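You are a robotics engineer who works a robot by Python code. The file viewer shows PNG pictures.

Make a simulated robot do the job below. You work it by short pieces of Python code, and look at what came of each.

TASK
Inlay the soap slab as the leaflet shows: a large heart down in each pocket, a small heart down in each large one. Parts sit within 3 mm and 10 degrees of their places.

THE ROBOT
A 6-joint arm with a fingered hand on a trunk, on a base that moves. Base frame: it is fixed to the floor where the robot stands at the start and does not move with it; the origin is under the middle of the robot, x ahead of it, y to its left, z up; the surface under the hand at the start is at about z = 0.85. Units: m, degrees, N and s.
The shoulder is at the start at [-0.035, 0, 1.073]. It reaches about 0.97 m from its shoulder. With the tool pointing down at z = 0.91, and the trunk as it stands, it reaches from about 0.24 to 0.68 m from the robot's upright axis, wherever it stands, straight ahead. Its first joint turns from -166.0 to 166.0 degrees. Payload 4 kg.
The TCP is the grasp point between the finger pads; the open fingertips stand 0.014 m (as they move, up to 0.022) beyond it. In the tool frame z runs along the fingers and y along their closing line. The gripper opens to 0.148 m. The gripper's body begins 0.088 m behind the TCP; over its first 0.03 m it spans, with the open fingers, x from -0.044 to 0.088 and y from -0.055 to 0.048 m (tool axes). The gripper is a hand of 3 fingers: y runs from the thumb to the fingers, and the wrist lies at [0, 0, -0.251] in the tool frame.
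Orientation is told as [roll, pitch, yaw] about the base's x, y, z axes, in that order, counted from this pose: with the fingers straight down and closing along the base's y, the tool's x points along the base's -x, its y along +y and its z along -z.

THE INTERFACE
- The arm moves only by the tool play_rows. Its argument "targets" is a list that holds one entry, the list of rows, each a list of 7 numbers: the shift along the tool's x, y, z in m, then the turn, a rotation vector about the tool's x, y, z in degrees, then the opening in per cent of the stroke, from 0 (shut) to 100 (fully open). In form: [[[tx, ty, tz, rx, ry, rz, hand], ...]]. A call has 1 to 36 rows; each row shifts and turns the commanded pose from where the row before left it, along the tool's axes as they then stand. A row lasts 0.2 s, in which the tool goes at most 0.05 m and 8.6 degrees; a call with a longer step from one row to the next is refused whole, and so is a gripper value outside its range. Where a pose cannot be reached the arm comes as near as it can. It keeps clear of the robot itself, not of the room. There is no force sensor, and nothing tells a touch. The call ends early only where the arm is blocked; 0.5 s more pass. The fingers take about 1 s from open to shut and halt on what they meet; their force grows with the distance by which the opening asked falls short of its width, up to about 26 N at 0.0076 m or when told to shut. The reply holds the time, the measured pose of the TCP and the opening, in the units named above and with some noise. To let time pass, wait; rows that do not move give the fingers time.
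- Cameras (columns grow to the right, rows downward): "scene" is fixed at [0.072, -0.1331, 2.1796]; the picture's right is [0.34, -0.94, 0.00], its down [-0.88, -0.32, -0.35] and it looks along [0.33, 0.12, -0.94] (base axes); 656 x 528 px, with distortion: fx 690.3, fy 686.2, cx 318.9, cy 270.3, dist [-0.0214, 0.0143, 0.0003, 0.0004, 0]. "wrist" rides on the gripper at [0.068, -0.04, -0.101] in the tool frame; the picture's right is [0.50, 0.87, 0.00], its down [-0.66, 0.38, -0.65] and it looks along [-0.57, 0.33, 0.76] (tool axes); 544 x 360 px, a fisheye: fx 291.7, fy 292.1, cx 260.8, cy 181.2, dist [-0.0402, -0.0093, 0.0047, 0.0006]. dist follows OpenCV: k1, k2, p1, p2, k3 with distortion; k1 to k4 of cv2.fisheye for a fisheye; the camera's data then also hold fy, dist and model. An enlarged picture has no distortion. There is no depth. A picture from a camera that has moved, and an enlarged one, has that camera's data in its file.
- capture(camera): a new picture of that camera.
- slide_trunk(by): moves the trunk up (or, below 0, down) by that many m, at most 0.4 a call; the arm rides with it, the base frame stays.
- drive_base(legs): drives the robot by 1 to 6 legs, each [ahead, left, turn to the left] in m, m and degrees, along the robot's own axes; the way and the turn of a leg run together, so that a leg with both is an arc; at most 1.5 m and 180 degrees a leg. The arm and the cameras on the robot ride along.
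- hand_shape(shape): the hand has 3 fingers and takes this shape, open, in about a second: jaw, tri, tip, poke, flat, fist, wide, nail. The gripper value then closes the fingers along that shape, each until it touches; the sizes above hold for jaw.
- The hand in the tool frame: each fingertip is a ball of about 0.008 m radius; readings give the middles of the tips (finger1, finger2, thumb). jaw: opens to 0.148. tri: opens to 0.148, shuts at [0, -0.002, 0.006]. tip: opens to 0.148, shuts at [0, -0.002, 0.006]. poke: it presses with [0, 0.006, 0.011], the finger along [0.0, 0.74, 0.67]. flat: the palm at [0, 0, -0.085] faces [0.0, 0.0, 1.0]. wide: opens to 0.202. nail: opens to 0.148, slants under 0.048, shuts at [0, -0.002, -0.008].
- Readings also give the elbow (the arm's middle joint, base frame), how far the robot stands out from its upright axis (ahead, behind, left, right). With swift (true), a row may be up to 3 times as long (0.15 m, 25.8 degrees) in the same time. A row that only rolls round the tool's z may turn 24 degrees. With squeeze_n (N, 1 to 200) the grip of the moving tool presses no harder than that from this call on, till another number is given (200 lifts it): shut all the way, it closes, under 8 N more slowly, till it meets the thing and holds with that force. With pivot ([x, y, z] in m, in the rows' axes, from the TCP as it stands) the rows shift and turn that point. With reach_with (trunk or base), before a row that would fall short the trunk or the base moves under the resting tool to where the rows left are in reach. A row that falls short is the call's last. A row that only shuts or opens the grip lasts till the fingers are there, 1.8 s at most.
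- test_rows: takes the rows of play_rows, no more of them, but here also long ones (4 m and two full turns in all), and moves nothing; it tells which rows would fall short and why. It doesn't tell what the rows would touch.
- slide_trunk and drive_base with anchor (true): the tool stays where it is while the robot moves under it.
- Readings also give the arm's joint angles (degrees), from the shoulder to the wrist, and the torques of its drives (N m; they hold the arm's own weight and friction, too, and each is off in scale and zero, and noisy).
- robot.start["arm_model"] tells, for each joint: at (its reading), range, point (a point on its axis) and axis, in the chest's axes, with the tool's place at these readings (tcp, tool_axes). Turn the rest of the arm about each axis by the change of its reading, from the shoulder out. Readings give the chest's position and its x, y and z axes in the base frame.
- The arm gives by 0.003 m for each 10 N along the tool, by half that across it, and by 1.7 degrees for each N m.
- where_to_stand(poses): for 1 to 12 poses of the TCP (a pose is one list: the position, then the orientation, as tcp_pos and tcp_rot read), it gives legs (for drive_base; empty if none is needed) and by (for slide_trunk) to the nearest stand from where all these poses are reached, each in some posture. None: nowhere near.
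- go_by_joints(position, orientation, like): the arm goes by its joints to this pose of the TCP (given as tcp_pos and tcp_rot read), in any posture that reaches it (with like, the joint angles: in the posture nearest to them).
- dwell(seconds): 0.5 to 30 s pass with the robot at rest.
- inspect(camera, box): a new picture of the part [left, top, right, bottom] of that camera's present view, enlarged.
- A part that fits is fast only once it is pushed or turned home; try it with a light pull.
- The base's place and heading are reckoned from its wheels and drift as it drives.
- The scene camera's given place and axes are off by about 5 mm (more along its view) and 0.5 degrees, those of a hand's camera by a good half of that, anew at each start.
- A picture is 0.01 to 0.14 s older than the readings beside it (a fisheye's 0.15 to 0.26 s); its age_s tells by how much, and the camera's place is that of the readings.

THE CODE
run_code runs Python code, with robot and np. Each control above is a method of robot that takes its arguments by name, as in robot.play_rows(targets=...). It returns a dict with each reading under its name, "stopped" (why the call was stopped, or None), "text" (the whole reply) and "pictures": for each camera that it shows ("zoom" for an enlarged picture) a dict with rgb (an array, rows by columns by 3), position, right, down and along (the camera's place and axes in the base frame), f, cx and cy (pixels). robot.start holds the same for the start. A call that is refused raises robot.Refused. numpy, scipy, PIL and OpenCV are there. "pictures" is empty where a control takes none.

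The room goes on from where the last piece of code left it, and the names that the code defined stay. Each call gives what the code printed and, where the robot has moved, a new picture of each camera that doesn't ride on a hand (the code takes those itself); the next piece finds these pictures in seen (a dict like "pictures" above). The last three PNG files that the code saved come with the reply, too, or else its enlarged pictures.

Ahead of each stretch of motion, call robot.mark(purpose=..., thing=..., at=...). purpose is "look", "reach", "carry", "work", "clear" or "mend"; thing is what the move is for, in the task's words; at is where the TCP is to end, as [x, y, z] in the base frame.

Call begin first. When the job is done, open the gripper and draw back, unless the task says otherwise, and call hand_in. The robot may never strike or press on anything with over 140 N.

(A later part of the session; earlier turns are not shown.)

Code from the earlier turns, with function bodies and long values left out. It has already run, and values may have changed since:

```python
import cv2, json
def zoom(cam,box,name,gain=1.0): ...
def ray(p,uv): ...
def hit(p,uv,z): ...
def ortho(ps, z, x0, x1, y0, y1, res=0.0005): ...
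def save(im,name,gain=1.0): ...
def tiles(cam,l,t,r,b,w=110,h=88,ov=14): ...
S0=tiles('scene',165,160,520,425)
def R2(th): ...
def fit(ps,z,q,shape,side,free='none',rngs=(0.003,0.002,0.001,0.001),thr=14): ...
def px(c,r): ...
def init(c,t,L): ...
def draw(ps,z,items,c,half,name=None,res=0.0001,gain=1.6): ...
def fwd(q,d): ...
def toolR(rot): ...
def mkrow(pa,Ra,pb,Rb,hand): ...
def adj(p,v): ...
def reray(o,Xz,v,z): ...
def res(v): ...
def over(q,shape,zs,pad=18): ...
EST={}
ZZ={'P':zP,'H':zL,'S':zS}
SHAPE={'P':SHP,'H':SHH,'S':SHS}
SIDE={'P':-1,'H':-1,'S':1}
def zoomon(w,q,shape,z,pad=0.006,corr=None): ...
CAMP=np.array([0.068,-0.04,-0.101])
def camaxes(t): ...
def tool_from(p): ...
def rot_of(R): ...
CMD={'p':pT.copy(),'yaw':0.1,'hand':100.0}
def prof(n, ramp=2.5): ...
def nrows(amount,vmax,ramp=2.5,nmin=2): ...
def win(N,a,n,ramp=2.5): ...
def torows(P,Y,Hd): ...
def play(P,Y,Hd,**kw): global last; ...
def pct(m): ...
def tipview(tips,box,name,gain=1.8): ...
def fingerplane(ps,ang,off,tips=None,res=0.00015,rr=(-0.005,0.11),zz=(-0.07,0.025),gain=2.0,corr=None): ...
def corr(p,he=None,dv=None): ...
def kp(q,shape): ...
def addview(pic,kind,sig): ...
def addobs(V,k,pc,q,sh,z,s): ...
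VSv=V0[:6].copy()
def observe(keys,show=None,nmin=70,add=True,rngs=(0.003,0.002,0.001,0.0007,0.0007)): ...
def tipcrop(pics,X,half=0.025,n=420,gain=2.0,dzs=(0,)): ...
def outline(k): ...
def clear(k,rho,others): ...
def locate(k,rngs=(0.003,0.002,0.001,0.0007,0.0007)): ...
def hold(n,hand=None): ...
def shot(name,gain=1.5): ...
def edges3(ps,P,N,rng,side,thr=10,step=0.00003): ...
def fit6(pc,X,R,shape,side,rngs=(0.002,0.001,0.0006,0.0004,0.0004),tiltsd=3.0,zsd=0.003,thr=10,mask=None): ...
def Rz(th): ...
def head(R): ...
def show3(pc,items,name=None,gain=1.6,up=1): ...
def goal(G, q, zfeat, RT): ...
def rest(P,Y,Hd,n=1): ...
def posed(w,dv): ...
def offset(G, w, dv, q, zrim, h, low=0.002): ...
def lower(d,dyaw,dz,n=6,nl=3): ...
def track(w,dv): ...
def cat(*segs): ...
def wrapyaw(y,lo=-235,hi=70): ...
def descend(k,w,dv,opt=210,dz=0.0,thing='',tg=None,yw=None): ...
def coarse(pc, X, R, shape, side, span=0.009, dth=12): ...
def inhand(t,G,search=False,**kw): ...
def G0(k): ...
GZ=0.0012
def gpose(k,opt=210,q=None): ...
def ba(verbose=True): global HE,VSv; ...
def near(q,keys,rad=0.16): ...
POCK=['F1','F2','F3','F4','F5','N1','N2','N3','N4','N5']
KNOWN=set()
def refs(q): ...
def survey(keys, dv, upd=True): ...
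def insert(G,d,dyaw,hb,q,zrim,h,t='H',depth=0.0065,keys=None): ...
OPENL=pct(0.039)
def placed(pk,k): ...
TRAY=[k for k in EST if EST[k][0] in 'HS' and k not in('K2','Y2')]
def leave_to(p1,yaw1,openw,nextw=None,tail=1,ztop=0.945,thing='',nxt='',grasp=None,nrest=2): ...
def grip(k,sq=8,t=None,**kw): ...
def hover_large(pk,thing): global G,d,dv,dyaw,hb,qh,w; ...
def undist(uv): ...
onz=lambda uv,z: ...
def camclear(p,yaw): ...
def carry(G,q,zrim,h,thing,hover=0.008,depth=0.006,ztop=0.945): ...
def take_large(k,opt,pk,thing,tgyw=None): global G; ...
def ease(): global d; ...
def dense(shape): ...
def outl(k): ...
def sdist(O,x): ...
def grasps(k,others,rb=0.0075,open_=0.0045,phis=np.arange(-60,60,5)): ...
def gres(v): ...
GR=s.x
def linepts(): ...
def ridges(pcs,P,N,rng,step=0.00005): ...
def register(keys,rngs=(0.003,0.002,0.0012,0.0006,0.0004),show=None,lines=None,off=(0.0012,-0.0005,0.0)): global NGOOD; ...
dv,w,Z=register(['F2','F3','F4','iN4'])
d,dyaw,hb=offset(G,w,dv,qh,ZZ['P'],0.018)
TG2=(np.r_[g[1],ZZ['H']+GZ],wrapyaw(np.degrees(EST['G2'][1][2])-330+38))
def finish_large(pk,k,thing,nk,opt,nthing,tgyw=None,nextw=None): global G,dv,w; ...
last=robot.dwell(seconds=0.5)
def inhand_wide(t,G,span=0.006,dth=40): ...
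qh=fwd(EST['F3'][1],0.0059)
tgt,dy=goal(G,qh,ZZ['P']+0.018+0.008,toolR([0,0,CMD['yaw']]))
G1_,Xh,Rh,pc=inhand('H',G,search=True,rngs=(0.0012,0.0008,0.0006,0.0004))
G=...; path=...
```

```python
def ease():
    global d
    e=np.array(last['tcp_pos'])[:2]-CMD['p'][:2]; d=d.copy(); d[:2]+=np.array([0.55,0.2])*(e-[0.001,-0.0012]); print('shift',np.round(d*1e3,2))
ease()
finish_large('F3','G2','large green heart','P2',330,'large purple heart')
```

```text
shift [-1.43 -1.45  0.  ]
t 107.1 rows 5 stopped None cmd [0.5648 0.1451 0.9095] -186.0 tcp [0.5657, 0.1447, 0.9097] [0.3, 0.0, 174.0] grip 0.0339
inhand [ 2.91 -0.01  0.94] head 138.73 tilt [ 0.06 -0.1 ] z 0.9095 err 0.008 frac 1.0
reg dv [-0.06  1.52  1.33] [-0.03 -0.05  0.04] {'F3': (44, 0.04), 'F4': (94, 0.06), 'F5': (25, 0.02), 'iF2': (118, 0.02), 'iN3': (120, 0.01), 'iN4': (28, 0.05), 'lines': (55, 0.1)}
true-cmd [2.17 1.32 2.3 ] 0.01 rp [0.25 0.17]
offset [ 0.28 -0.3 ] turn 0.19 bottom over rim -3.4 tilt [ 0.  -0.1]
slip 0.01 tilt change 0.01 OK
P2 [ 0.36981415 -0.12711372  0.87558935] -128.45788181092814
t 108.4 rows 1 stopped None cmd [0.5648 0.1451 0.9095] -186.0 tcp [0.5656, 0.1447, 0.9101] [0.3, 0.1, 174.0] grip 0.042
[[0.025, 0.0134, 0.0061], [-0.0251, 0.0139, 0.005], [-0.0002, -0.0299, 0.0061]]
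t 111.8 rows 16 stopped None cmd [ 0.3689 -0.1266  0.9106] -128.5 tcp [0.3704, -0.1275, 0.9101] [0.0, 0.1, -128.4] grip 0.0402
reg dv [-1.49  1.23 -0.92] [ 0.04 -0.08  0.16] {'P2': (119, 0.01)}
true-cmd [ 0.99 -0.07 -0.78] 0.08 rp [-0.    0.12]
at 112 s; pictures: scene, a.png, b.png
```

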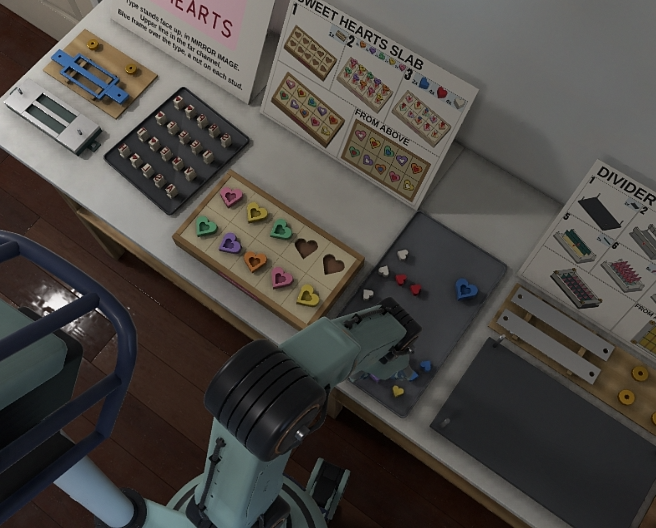

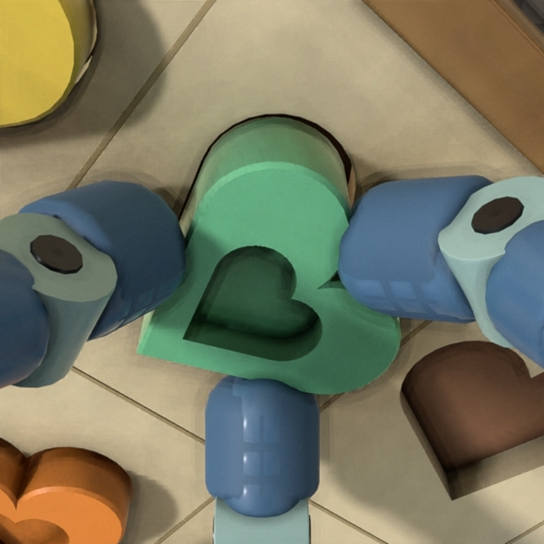

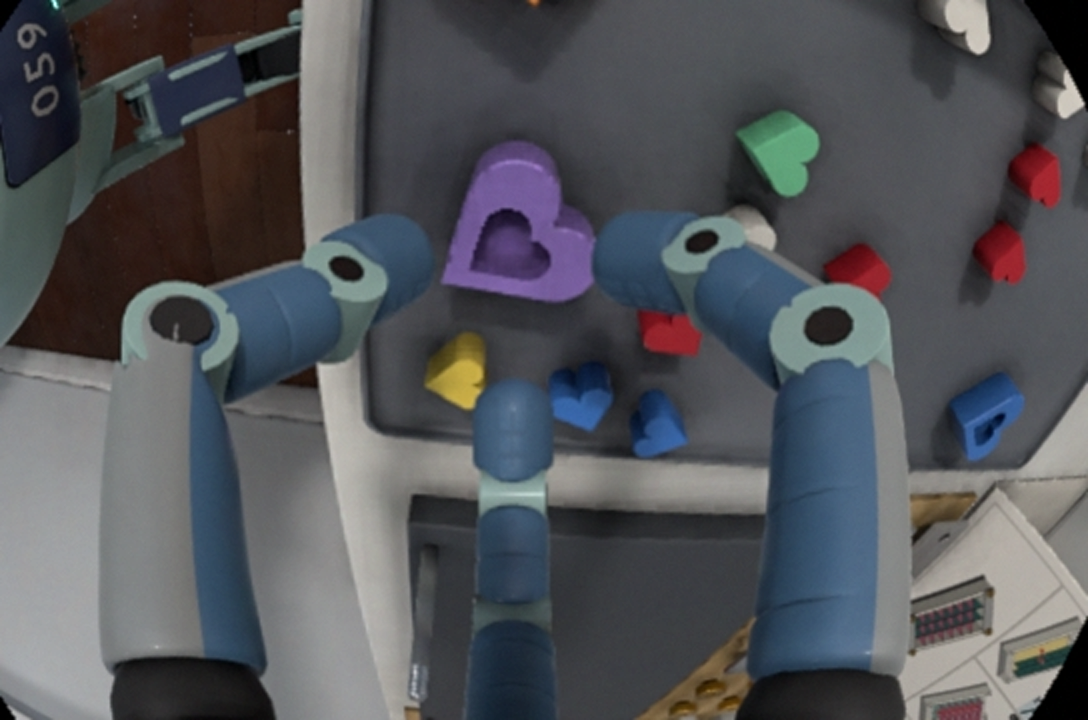

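```python
OFF=np.array([0.0016,0.0005,0.0])
take_large('P2',330,'F4','large purple heart')
```

```text
descend [ -0.1  -0.4 -34.2] -0.08
t 113.2 rows 5 stopped None cmd [ 0.3688 -0.127   0.8764] -128.5 tcp [0.3708, -0.1287, 0.8775] [0.0, 0.1, -128.5] grip 0.0402
t 114.6 rows 1 stopped None cmd [ 0.3688 -0.127   0.8764] -128.5 tcp [0.371, -0.1288, 0.8773] [0.0, 0.1, -128.4] grip 0.0294
rho [22.6 21.1 20.7] z [0.0056 0.0055 0.006 ]
inhand [1.42 1.69 1.23] head -157.45 tilt [0.05 0.76] z 0.8756 err 0.009 frac 1.0
t 118.1 rows 17 stopped None cmd [0.5493 0.0861 0.9235] -142.2 tcp [0.5508, 0.0849, 0.9237] [-0.2, 0.2, -141.8] grip 0.0293
inhand [1.51 1.53 1.08] head -170.54 tilt [-0.18  0.63] z 0.9229 err 0.008 frac 1.0
reg dv [ 0.08  0.28 -0.26] [-0.13 -0.07 -0.14] {'F4': (43, 0.03), 'F5': (66, 0.02), 'iN3': (120, 0.01), 'iN4': (35, 0.08), 'lines': (56, 0.06)}
true-cmd [2.24 0.73 0.28] 0.35 rp [-0.06  0.19]
offset [-0.7  -0.21] turn -0.36 bottom over rim 8.44 tilt [-0.3  0.8]
   iN5 off seat [ 0.93 -0.25] -0.1 dz 0.14 tilt [-0.  0.] f 1.0 90
at 118 s; pictures: scene, b.png, a.png
```

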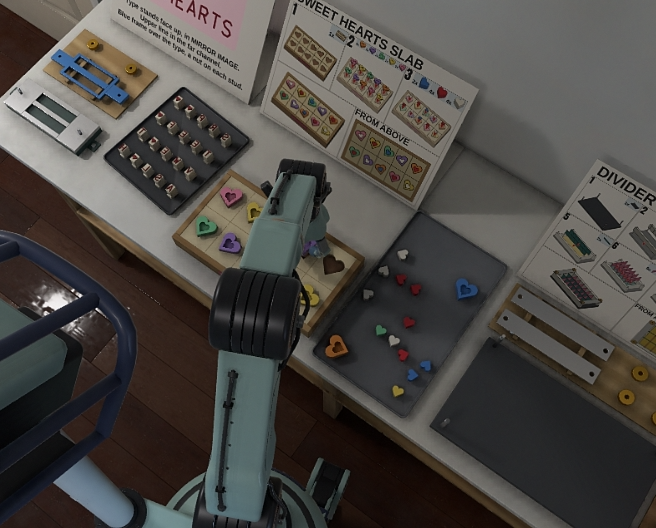

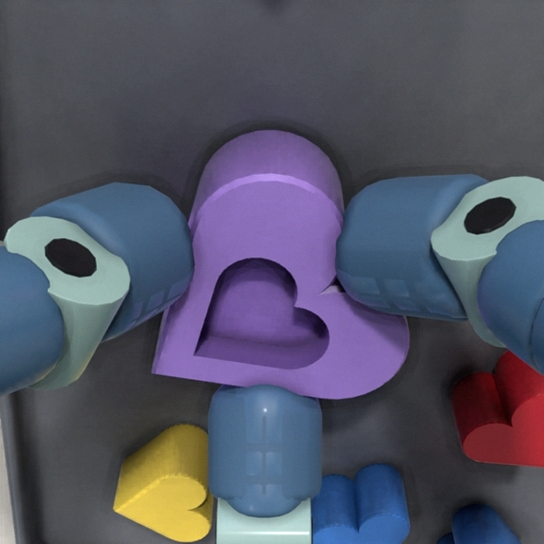

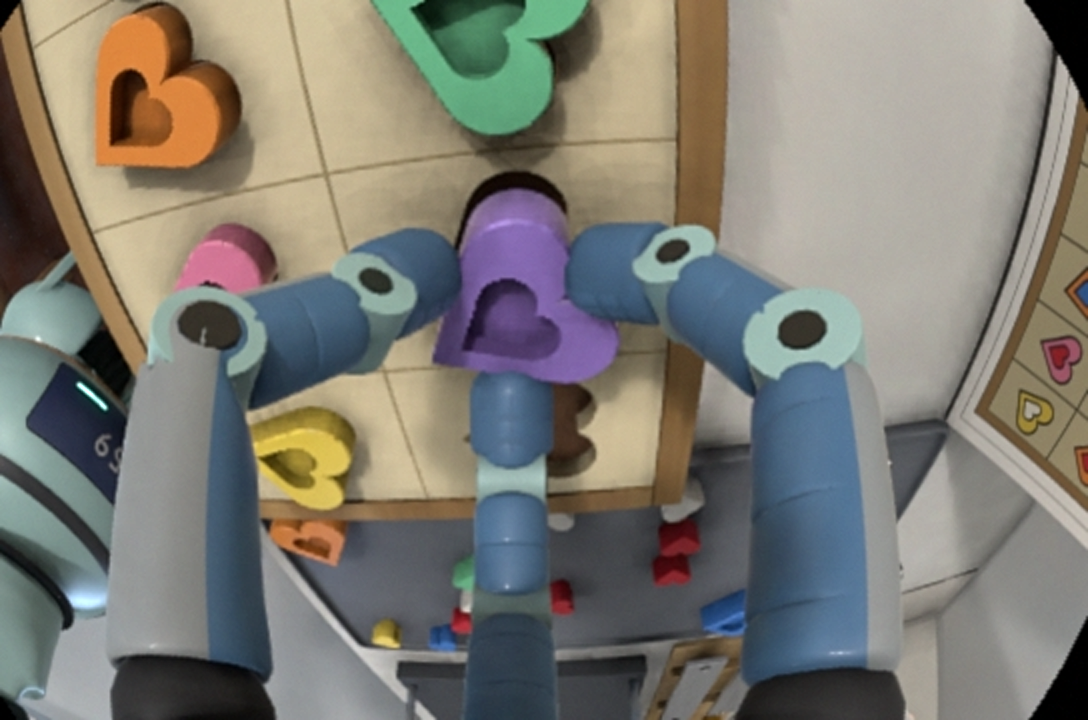

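```python
ease()
finish_large('F4','P2','large purple heart','O2',330,'large orange heart')
```

```text
shift [-0.42 -0.21  0.  ]
t 119.6 rows 5 stopped None cmd [0.5489 0.0859 0.9087] -142.6 tcp [0.5495, 0.0849, 0.9092] [-0.1, 0.2, -142.3] grip 0.0291
inhand [1.51 1.64 1.15] head -170.85 tilt [-0.24  0.33] z 0.908 err 0.009 frac 1.0
reg dv [-0.73  1.92 -0.47] [-0.08 -0.05  0.01] {'F4': (39, 0.05), 'F5': (79, 0.03), 'iN3': (120, 0.01), 'iN4': (12, 0.16), 'iN5': (107, 0.01), 'lines': (59, 0.08)}
true-cmd [ 1.45  0.62 -0.08] 0.2 rp [-0.04  0.22]
offset [0.45 0.12] turn -0.19 bottom over rim -6.71 tilt [-0.3  0.4]
slip 0.13 tilt change 0.35 OK
O2 [ 0.38528727 -0.04090351  0.87558935] -62.67995078324964
t 120.5 rows 1 stopped None cmd [0.5489 0.0859 0.9087] -142.6 tcp [0.5494, 0.0849, 0.9094] [-0.1, 0.2, -142.3] grip 0.037
[[0.023, 0.0129, 0.0061], [-0.0221, 0.0131, 0.0062], [-0.001, -0.0263, 0.0058]]
t 124.2 rows 18 stopped None cmd [ 0.3837 -0.0414  0.9106] -62.7 tcp [0.384, -0.0426, 0.9109] [0.2, 0.2, -62.6] grip 0.0401
reg dv [ 0.5  -0.54 -1.17] [-0.06  0.07  0.05] {'O2': (120, 0.01)}
true-cmd [ 1.28 -0.43 -0.53] 0.05 rp [0.06 0.13]
at 124 s; pictures: scene, a.png, b.png
```

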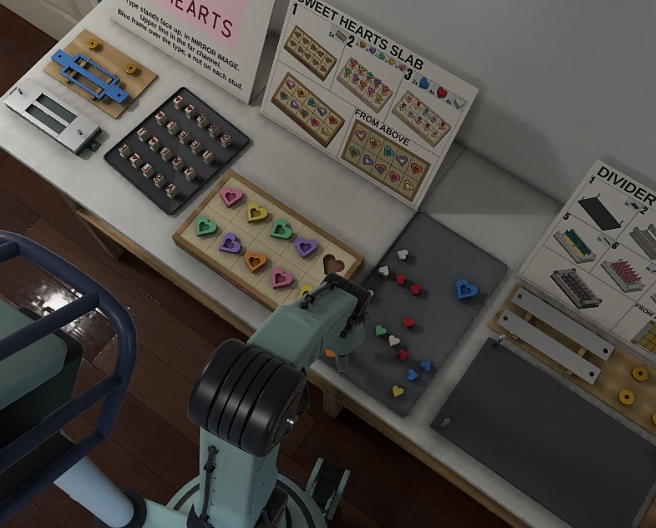

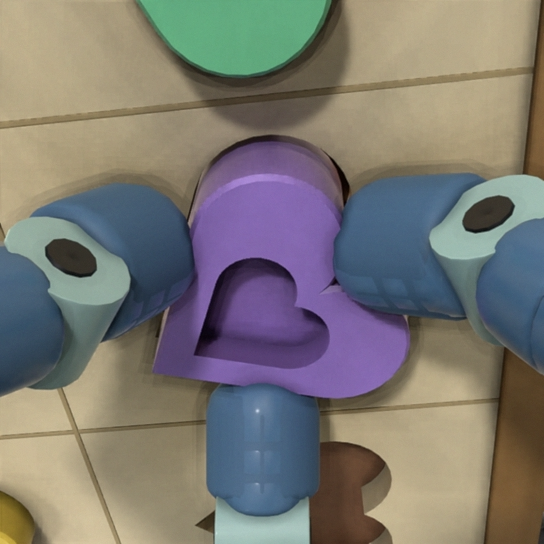

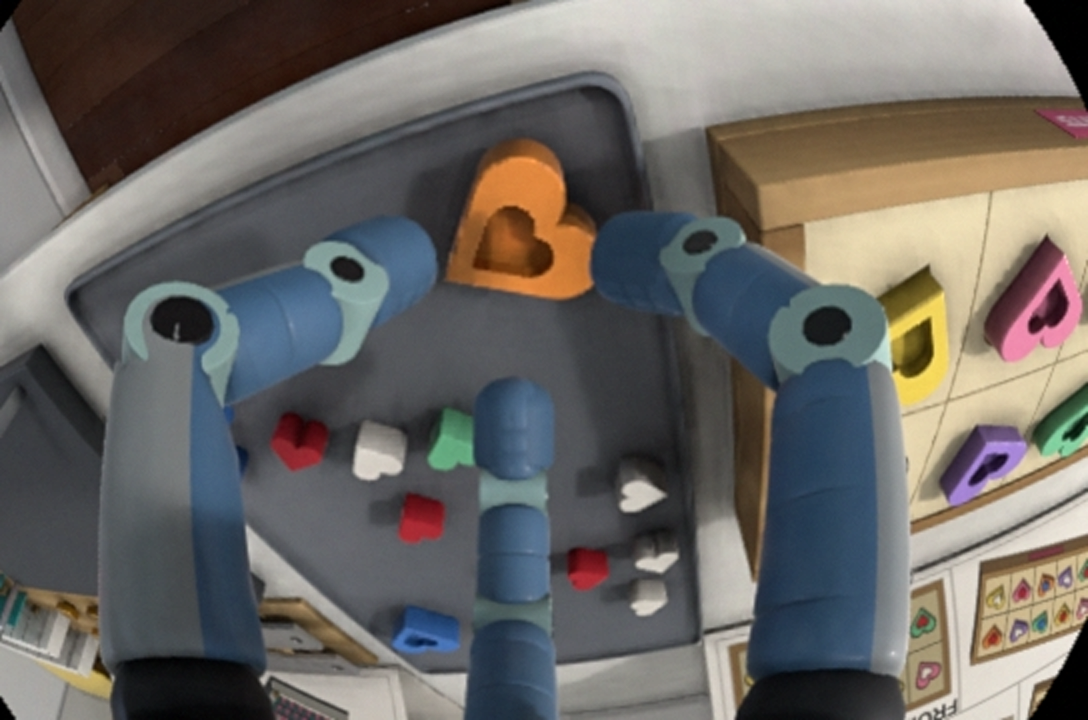

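```python
wc=corr(w,dv=dv)
print('frame corner',hit(wc,np.array([765/2-0.25,183/2-0.25]),ZZ['P']),hit(wc,np.array([760/2,230/2]),ZZ['P']))
def fingerpt(w,uv,ang,off):
    pT,RT=tool_from(w); pc=corr(w); o=RT.T@(pc['position']-pT); dd=RT.T@ray(pc,np.array(uv,float))
    e=np.array([np.cos(np.radians(ang)),np.sin(np.radians(ang)),0]); n=np.array([-e[1],e[0],0]); n*=np.sign(n@CAMP)
    X=o+dd*(off-o@n)/(dd@n); return np.round([X@e*1e3,X[2]*1e3],1)
for off in(0.009,0.011): print(off,'distal',fingerpt(w,(700/2,242/2),30,off),'edge',fingerpt(w,(742/2,228/2),30,off),'middle',fingerpt(w,(827/2,326/2),30,off),'edge',fingerpt(w,(887/2,320/2),30,off))
print(last['fingertips'])
```

```text
frame corner [0.3891694  0.02231183 0.8962282 ] [0.40018878 0.01695529 0.8962282 ]
0.009 distal [ 43.7 -13.8] edge [ 51.6 -15. ] middle [ 54.7 -44.8] edge [ 62.7 -48.3]
0.011 distal [ 43.5 -16.8] edge [ 51.1 -18. ] middle [ 54.2 -46.8] edge [ 61.9 -50.2]
[[0.0241, 0.014, 0.0059], [-0.024, 0.0146, 0.0064], [0.0005, -0.0273, 0.0058]]
at 124 s; pictures: none, as the robot has not moved
```

```python
tg,yw=gpose('O2',330)
take_large('O2',330,'F5','large orange heart',tgyw=(tg+[0,0,0.0004],yw))
```

```text
descend [  0.3   0.9 -34.1] -0.05
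t 125.5 rows 5 stopped None cmd [ 0.384  -0.0405  0.8765] -62.7 tcp [0.3854, -0.0422, 0.8775] [0.2, 0.1, -62.6] grip 0.0401
t 126.6 rows 1 stopped None cmd [ 0.384  -0.0405  0.8765] -62.7 tcp [0.3855, -0.0421, 0.8776] [0.2, 0.1, -62.6] grip 0.0291
rho [21.9 21.6 22.8] z [0.0057 0.0059 0.0052]
inhand [1.76 0.81 2.07] head -93.67 tilt [0.07 0.18] z 0.8743 err 0.009 frac 1.0
t 131.2 rows 22 stopped None cmd [0.5318 0.0235 0.9243] -165.0 tcp [0.5338, 0.0224, 0.9256] [0.0, 0.2, -164.7] grip 0.0285
inhand [1.91 0.99 1.38] head 164.11 tilt [-0.19  0.26] z 0.9248 err 0.009 frac 1.0
reg dv [-0.09  1.21 -0.97] [ 0.05 -0.18 -0.06] {'F5': (42, 0.03), 'iN4': (120, 0.01), 'iN5': (59, 0.02), 'lines': (41, 0.03)}
true-cmd [2.18 1.31 0.95] 0.11 rp [-0.01  0.33]
offset [-0.88 -0.63] turn -0.07 bottom over rim 9.65 tilt [-0.4  0.2]
   iF4 off seat [-0.74  0.03] 0.4 dz 0.15 tilt [0.2 0. ] f 0.97 88
at 131 s; pictures: scene, b.png, a.png
```

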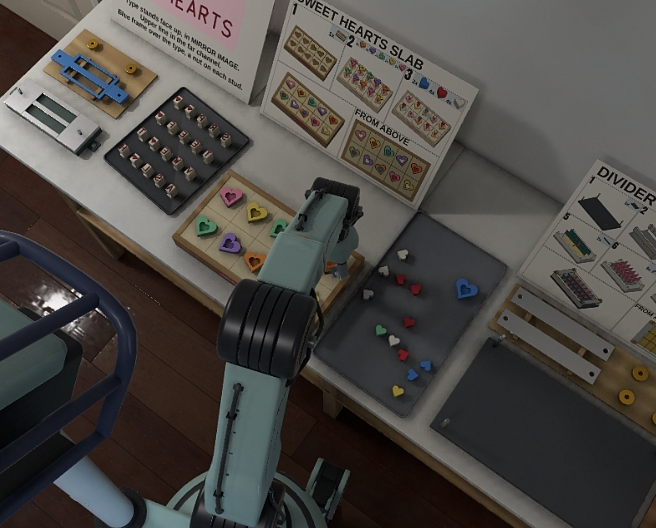

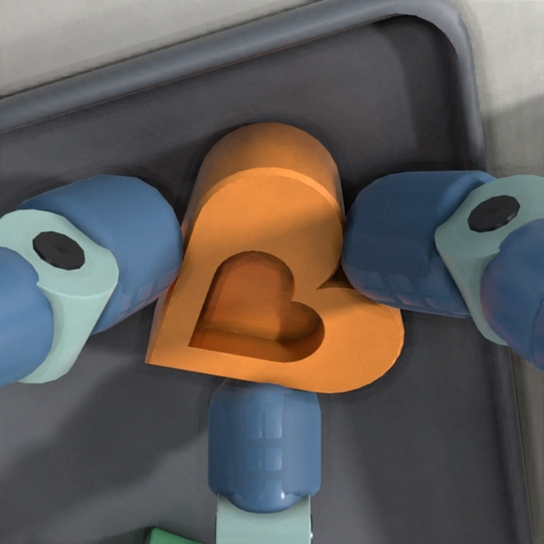

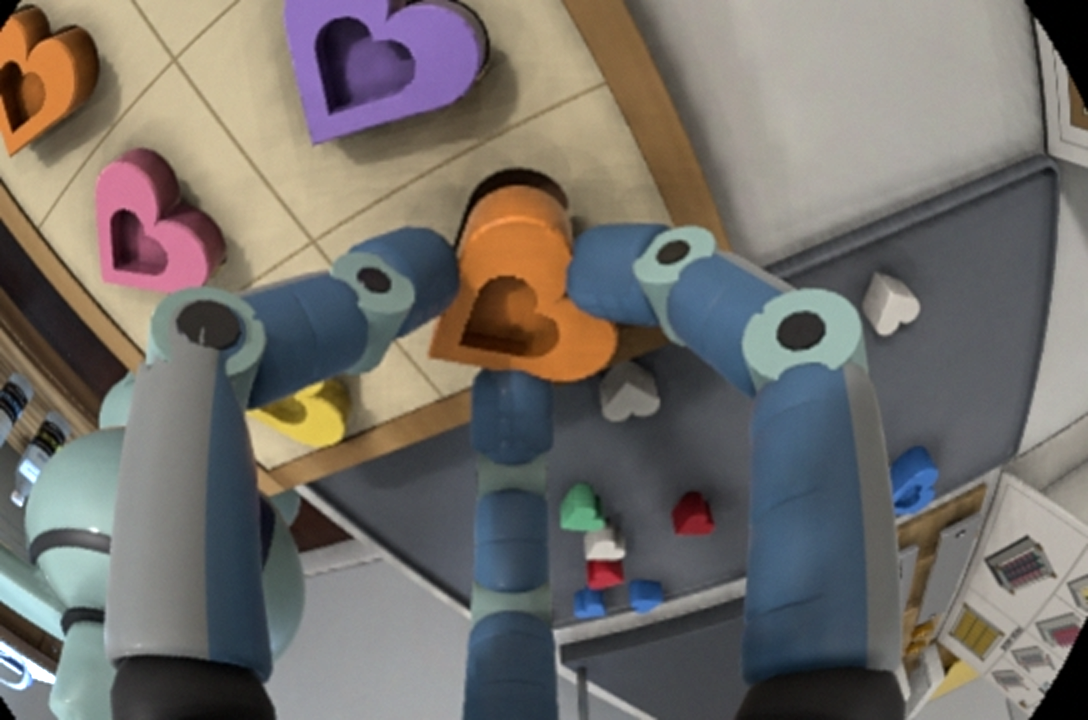

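```python
S0c=[adj(x,VSv) for x in S0]
left=['B']+[k for k in EST if EST[k][0]=='S']
grasps('sB2',[j for j in left if j not in('sR4','sW4')],phis=np.arange(-45,46,7.5),open_=0.004)
grasps('sB1',[j for j in left if j not in('sR4','sW4')],phis=np.arange(-45,46,7.5),open_=0.004)
for k in('sR2','sR3','sR4','sW3','sW1'): grasps(k,left,phis=[0],open_=0.004)
grasps('sW4',[j for j in left if j not in('sR4','sR3')],phis=[0],open_=0.004)
grasps('sR1',[j for j in left if j not in('sR2',)],phis=[0],open_=0.004)
grasps('sW2',[j for j in left if j not in('sR2','sR1','sW1','sW3')],phis=[-25,-20,-15,0],open_=0.004)
res=0.0004; x1,y1=0.68,0.04
o=np.clip(ortho(S0c,ZZ['S']-0.009,0.31,x1,-0.28,y1,res)*1.9,0,255).astype(np.uint8).copy()
pp=lambda p:(int((y1-p[1])/res),int((x1-p[0])/res))
for k in left[1:]:
    q=EST[k][1]; c=fwd(q,0.0033)[:2]
    for p in outl(k)[::8]: cv2.circle(o,pp(p),1,(0,255,255),-1)
    if k in('sg','sy'): continue
    for a in(180,60,-60):
        e=np.array([np.cos(q[2]+np.radians(a)),np.sin(q[2]+np.radians(a))]); cv2.circle(o,pp(c+0.0195*e),int(0.008/res),(255,255,0),1); cv2.line(o,pp(c+0.0195*e),pp(c+0.049*e),(255,255,0),1)
cv2.line(o,pp(GR[:2]+R2(GR[2])@[-0.094,-0.17]),pp(GR[:2]+R2(GR[2])@[0.094,-0.17]),(255,0,0),1)
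save(o,'a.png')
```

```text
sB2 -45.0 c [ 2.4 -0.2] rho 18.6 ang [ 9.  4. 23.] clear [(30.3, 'sB1'), (12.0, 'sy'), (7.9, 'sB1')] res 0.0
sB2 -37.5 c [ 2.1 -0.6] rho 18.0 ang [15.  7. 26.] clear [(32.7, 'sB1'), (13.8, 'sy'), (7.1, 'sB1')] res 0.0
sB2 -30.0 c [ 2.1 -0.9] rho 17.3 ang [19.  9. 19.] clear [(34.7, 'sB1'), (16.2, 'sy'), (7.0, 'sB1')] res 0.0
sB2 -22.5 c [ 2.3 -1.1] rho 16.7 ang [22. 12. 11.] clear [(33.2, 'sy'), (19.0, 'sy'), (6.7, 'sB1')] res 0.0
sB2 -15.0 c [ 2.6 -1. ] rho 16.1 ang [24. 16.  3.] clear [(30.7, 'sy'), (22.0, 'sy'), (5.7, 'sB1')] res 0.0
sB2 -7.5 c [ 2.9 -0.5] rho 15.6 ang [24. 20. -4.] clear [(28.6, 'sy'), (25.2, 'sy'), (5.2, 'sB1')] res 0.0
sB2 0.0 c [ 3.2 -0. ] rho 15.3 ang [-24.  12. -12.] clear [(26.9, 'sy'), (28.3, 'sy'), (5.4, 'sB1')] res 0.0
sB2 7.5 c [2.9 0.5] rho 15.6 ang [-24.   4. -20.] clear [(24.8, 'sy'), (30.6, 'sB1'), (6.5, 'sB1')] res 0.0
sB2 15.0 c [2.6 1. ] rho 16.1 ang [-24.  -3. -16.] clear [(22.6, 'sy'), (28.2, 'sB1'), (8.4, 'sB1')] res 0.0
sB2 22.5 c [2.3 1.1] rho 16.7 ang [-22. -11. -12.] clear [(20.2, 'sy'), (25.9, 'sB1'), (11.0, 'sB1')] res 0.0
sB2 30.0 c [2.1 0.9] rho 17.3 ang [-19. -19.  -9.] clear [(17.7, 'sy'), (23.5, 'sB1'), (13.8, 'sB1')] res 0.0
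sB2 37.5 c [2.1 0.6] rho 18.0 ang [-15. -26.  -7.] clear [(15.5, 'sy'), (21.1, 'sB1'), (16.6, 'sB1')] res 0.0
sB2 45.0 c [2.4 0.2] rho 18.6 ang [ -9. -23.  -4.] clear [(13.0, 'sy'), (18.5, 'sB1'), (19.3, 'sB1')] res 0.0
sB1 -45.0 c [ 2.4 -0.2] rho 18.6 ang [ 9.  4. 23.] clear [(8.1, 'sB2'), (28.6, 'sB2'), (46.3, 'sB2')] res 0.0
sB1 -37.5 c [ 2.1 -0.6] rho 18.0 ang [15.  7. 26.] clear [(6.1, 'sB2'), (30.8, 'sB2'), (44.1, 'sB2')] res 0.0
sB1 -30.0 c [ 2.1 -0.9] rho 17.3 ang [19.  9. 19.] clear [(5.4, 'sB2'), (32.8, 'sB2'), (42.1, 'sB2')] res 0.0
sB1 -22.5 c [ 2.3 -1.1] rho 16.7 ang [22. 12. 11.] clear [(5.4, 'sB2'), (34.8, 'sB2'), (40.2, 'sB2')] res 0.0
sB1 -15.0 c [ 2.6 -1. ] rho 16.1 ang [24. 16.  3.] clear [(5.8, 'sB2'), (36.5, 'sB2'), (38.3, 'sB2')] res 0.0
sB1 -7.5 c [ 2.9 -0.5] rho 15.6 ang [24. 20. -4.] clear [(6.4, 'sB2'), (37.9, 'sB2'), (36.3, 'sB2')] res 0.0
sB1 0.0 c [ 3.2 -0. ] rho 15.3 ang [-24.  12. -12.] clear [(7.2, 'sB2'), (39.4, 'sB2'), (34.5, 'sB2')] res 0.0
sB1 7.5 c [2.9 0.5] rho 15.6 ang [-24.   4. -20.] clear [(7.0, 'sB2'), (40.6, 'sB2'), (32.2, 'sB2')] res 0.0
sB1 15.0 c [2.6 1. ] rho 16.1 ang [-24.  -3. -16.] clear [(7.1, 'sB2'), (42.0, 'sB2'), (30.0, 'sB2')] res 0.0
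sB1 22.5 c [2.3 1.1] rho 16.7 ang [-22. -11. -12.] clear [(8.4, 'sB2'), (43.4, 'sB2'), (27.5, 'sB2')] res 0.0
sB1 30.0 c [2.1 0.9] rho 17.3 ang [-19. -19.  -9.] clear [(10.7, 'sB2'), (44.8, 'sB2'), (24.9, 'sB2')] res 0.0
sB1 37.5 c [2.1 0.6] rho 18.0 ang [-15. -26.  -7.] clear [(13.7, 'sB2'), (46.4, 'sB2'), (22.2, 'sB2')] res 0.0
sB1 45.0 c [2.4 0.2] rho 18.6 ang [ -9. -23.  -4.] clear [(17.2, 'sB2'), (47.9, 'sB2'), (19.6, 'sB2')] res 0.0
sR2 0 c [3.2 0. ] rho 15.3 ang [ 24.  12. -12.] clear [(46.5, 'sR1'), (18.0, 'sR1'), (22.2, 'sR1')] res 0.0
sR3 0 c [ 3.2 -0. ] rho 15.3 ang [-24.  12. -12.] clear [(42.7, 'sR2'), (29.5, 'sW4'), (34.8, 'sW4')] res 0.0
sR4 0 c [ 3.2 -0. ] rho 15.3 ang [-24.  12. -12.] clear [(22.2, 'sW4'), (15.0, 'sB2'), (14.3, 'sW4')] res 0.0
sW3 0 c [ 3.2 -0. ] rho 15.3 ang [-24.  12. -12.] clear [(51.5, 'sg'), (33.4, 'sW2'), (66.1, 'sW2')] res 0.0
sW1 0 c [ 3.2 -0. ] rho 15.3 ang [-24.  12. -12.] clear [(40.1, 'sR1'), (55.0, 'sW2'), (22.5, 'sW2')] res 0.0
sW4 0 c [ 3.2 -0. ] rho 15.3 ang [-24.  12. -12.] clear [(22.9, 'sg'), (14.6, 'sg'), (41.3, 'sg')] res 0.0
sR1 0 c [ 3.2 -0. ] rho 15.3 ang [-24.  12. -12.] clear [(45.6, 'sW2'), (22.9, 'sW1'), (18.7, 'sW2')] res 0.0
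sW2 -25 c [ 2.2 -1.1] rho 16.9 ang [21. 11. 14.] clear [(102.8, 'sg'), (91.1, 'sR3'), (125.7, 'sR3')] res 0.0
sW2 -20 c [ 2.4 -1.1] rho 16.5 ang [23. 14.  9.] clear [(101.5, 'sR3'), (92.9, 'sR3'), (125.8, 'sR3')] res 0.0
sW2 -15 c [ 2.6 -1. ] rho 16.1 ang [24. 16.  3.] clear [(100.0, 'sR3'), (94.9, 'sR3'), (125.9, 'sR3')] res 0.0
sW2 0 c [3.2 0. ] rho 15.3 ang [ 24.  12. -12.] clear [(96.6, 'sR3'), (101.1, 'sR3'), (126.3, 'sR3')] res 0.0
at 131 s; pictures: a.png
```

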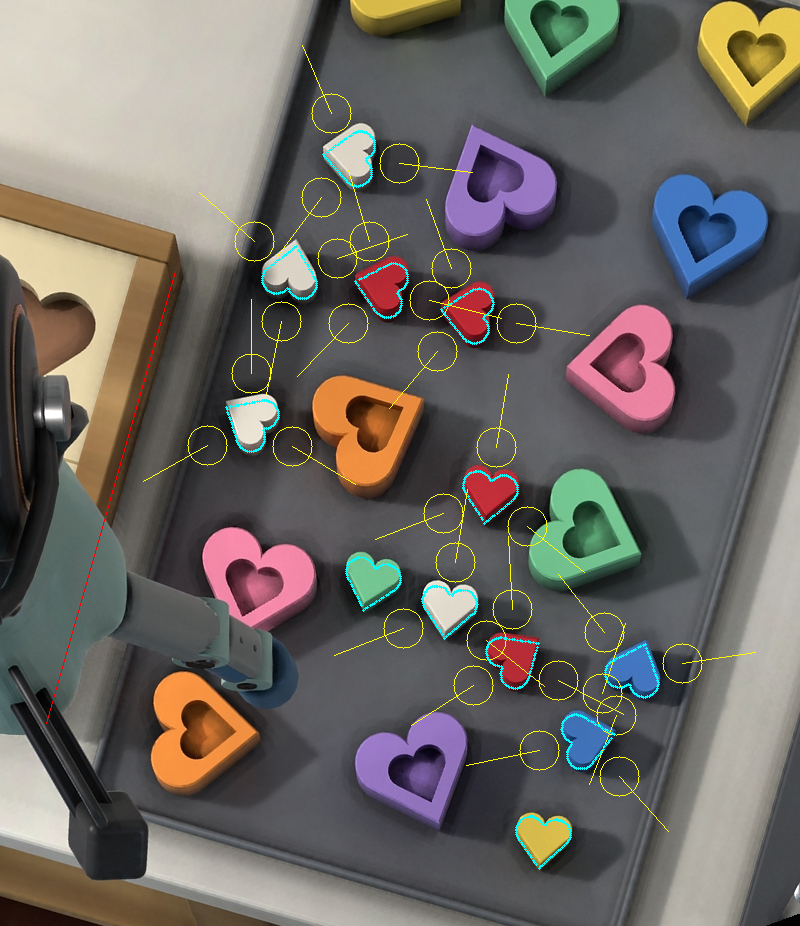

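```python
ease()
ok,G=insert(G,d,dyaw,hb,qh,ZZ['P'],0.018,depth=0.0052+min(G[0][2],0.002))
OPENS=pct(0.0235)
def sgrasp(k,opt,phi=0):
    g=grasps(k,[j for j in TRAY],phis=[phi],open_=0.004)[0]
    return np.r_[g[1],ZZ['S']+GZ],wrapyaw(np.degrees(EST[k][1][2])-opt+phi),pct(2*(g[2]+0.0043-0.008))
def hover_pick(k):
    global dv,w
    dv,w,Z=register(near(EST[k][1],TRAY,0.11),lines=False,rngs=(0.002,0.002,0.0012,0.0008,0.0006)); track(w,dv); shot('b.png')
if ok:
    placed('F5','O2'); TRAY.remove('O2')
    SG=sgrasp('sR2',210); print(SG)
    OFF=np.array([0.0012,-0.0004,0.0])
    leave_to(SG[0]+[0,0,0.032]-OFF,SG[1],OPENL,nextw=SG[2],thing='large orange heart',nxt='small red heart',grasp=SG[0],nrest=3)
    print(last['fingertips']); hover_pick('sR2')
```

```text
shift [-0.35 -0.6   0.  ]
t 132.5 rows 5 stopped None cmd [0.5315 0.0229 0.9081] -165.0 tcp [0.5325, 0.023, 0.9086] [0.0, 0.2, -164.7] grip 0.0285
inhand [2.   0.92 1.35] head 164.46 tilt [-0.26  0.19] z 0.9074 err 0.01 frac 1.0
reg dv [-0.17  0.7  -0.09] [-0.04 -0.01 -0.02] {'F5': (31, 0.11), 'iF4': (116, 0.03), 'iN4': (120, 0.01), 'iN5': (72, 0.02), 'lines': (34, 0.03)}
true-cmd [1.58 1.31 0.63] 0.22 rp [-0.02  0.24]
offset [ 0.03 -0.1 ] turn -0.46 bottom over rim -6.88 tilt [-0.3  0.2]
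slip 0.12 tilt change 0.01 OK
sR2 0 c [3.2 0. ] rho 15.3 ang [ 24.  12. -12.] clear [(46.5, 'sR1'), (18.0, 'sR1'), (22.2, 'sR1')] res 0.0
(array([ 0.55413234, -0.14749856,  0.87243943]), np.float64(-130.03423376119383), np.float64(15.646281217492177))
t 133.4 rows 1 stopped None cmd [0.5315 0.0229 0.9081] -165.0 tcp [0.5324, 0.0232, 0.9087] [0.1, 0.2, -164.7] grip 0.0374
[[0.0226, 0.0133, 0.0056], [-0.0218, 0.0132, 0.006], [0.0007, -0.0268, 0.0055]]
t 136.1 rows 13 stopped None cmd [ 0.5529 -0.1471  0.9044] -130.0 tcp [0.5551, -0.1474, 0.9047] [0.2, 0.0, -130.1] grip 0.0219
[[0.017, 0.0101, 0.0059], [-0.0171, 0.0109, 0.006], [0.0002, -0.0195, 0.0059]]
reg dv [-0.52  0.43 -1.09] [-0.14  0.07 -0.04] {'B': (120, 0.03), 'sW1': (109, 0.06), 'sR1': (95, 0.09), 'sR2': (77, 0.09), 'sR3': (3, 0.39)}
true-cmd [ 2.68  1.02 -1.12] -0.01 rp [0.15 0.07]
at 136 s; pictures: scene, b.png
```

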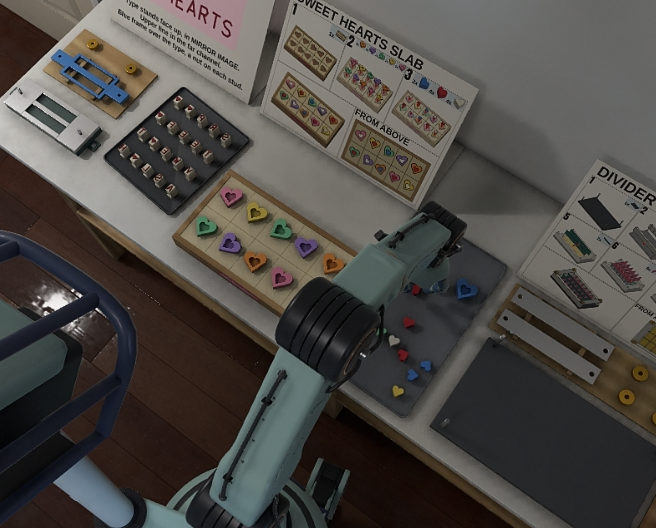

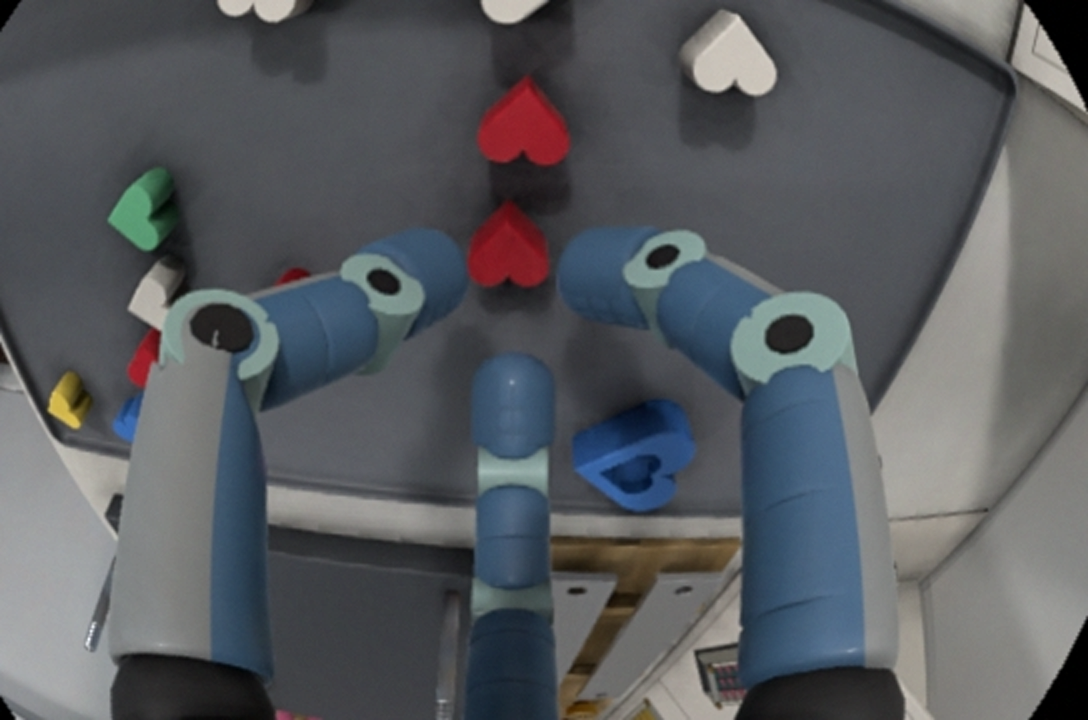

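```python
def scene_tiles(): return [adj(x,VSv) for x in tiles('scene',175,172,365,325)]
S1=scene_tiles()
SCN={}
for pk in POCK:
    k='i'+pk; s=fwd(EST[pk][1],0.0059)
    q,sh,e,n,E=fit(S1,ZZ['I'],s,SHAPE['I'],-1,'scale',rngs=(0.002,0.001,0.0007),thr=10); SCN[k]=q
    print(k,'scene off seat',np.round((q-s)[:2]*1e3,2),round(np.degrees(q[2]-s[2]),1),round(sh[0]/SHAPE['I'][0],3),n,('wrist '+str(np.round((EST[k][1]-s)[:2]*1e3,2))) if k in KNOWN else '')
save(ortho(S1,ZZ['I'],0.38,0.68,-0.05,0.37,0.0004),'a.png',1.6)
descend('sR2',w,dv,thing='small red heart',tg=SG[0]+[0.0003,0,0],yw=SG[1])
r=play(*hold(1,0.0),squeeze_n=8); f=np.array(r['fingertips']); print('rho',np.round(np.hypot(f[:,0],f[:,1])*1e3,1),'z',f[:,2])
p=zoom('wrist',[215,105,305,195],'b.png',2.0)
```

```text
iF1 scene off seat [ 0.47 -0.29] 0.5 0.999 90 
iF2 scene off seat [ 0.02 -0.37] 0.8 1.0 90 wrist [-0.08 -0.33]
iF3 scene off seat [-0.55  0.01] 0.8 1.001 90 
iF4 scene off seat [-0.72 -0.04] 0.4 1.001 90 wrist [-0.74  0.03]
iF5 scene off seat [-0.52  0.28] 0.5 1.001 90 
iN1 scene off seat [-0.48  0.93] 0.3 1.001 90 
iN2 scene off seat [-0.58  0.66] -0.2 1.001 90 
iN3 scene off seat [-0.74 -0.65] -0.1 1.003 90 wrist [-0.6  -0.72]
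iN4 scene off seat [0.41 0.54] 0.9 1.0 90 wrist [0.48 0.59]
iN5 scene off seat [0. 0.] 0.0 1.0 6 wrist [ 0.93 -0.25]
descend [ -1.2  -1.4 -30.9] 0.01
t 137.4 rows 5 stopped None cmd [ 0.5517 -0.1485  0.8736] -130.0 tcp [0.5542, -0.1497, 0.8741] [0.1, 0.0, -130.1] grip 0.0219
t 138.7 rows 1 stopped None cmd [ 0.5517 -0.1485  0.8736] -130.0 tcp [0.5541, -0.1497, 0.8744] [0.1, 0.0, -130.1] grip 0.0104
rho [13.4 14.4 13. ] z [0.006  0.0059 0.0062]
at 139 s; pictures: scene, a.png, b.png
```

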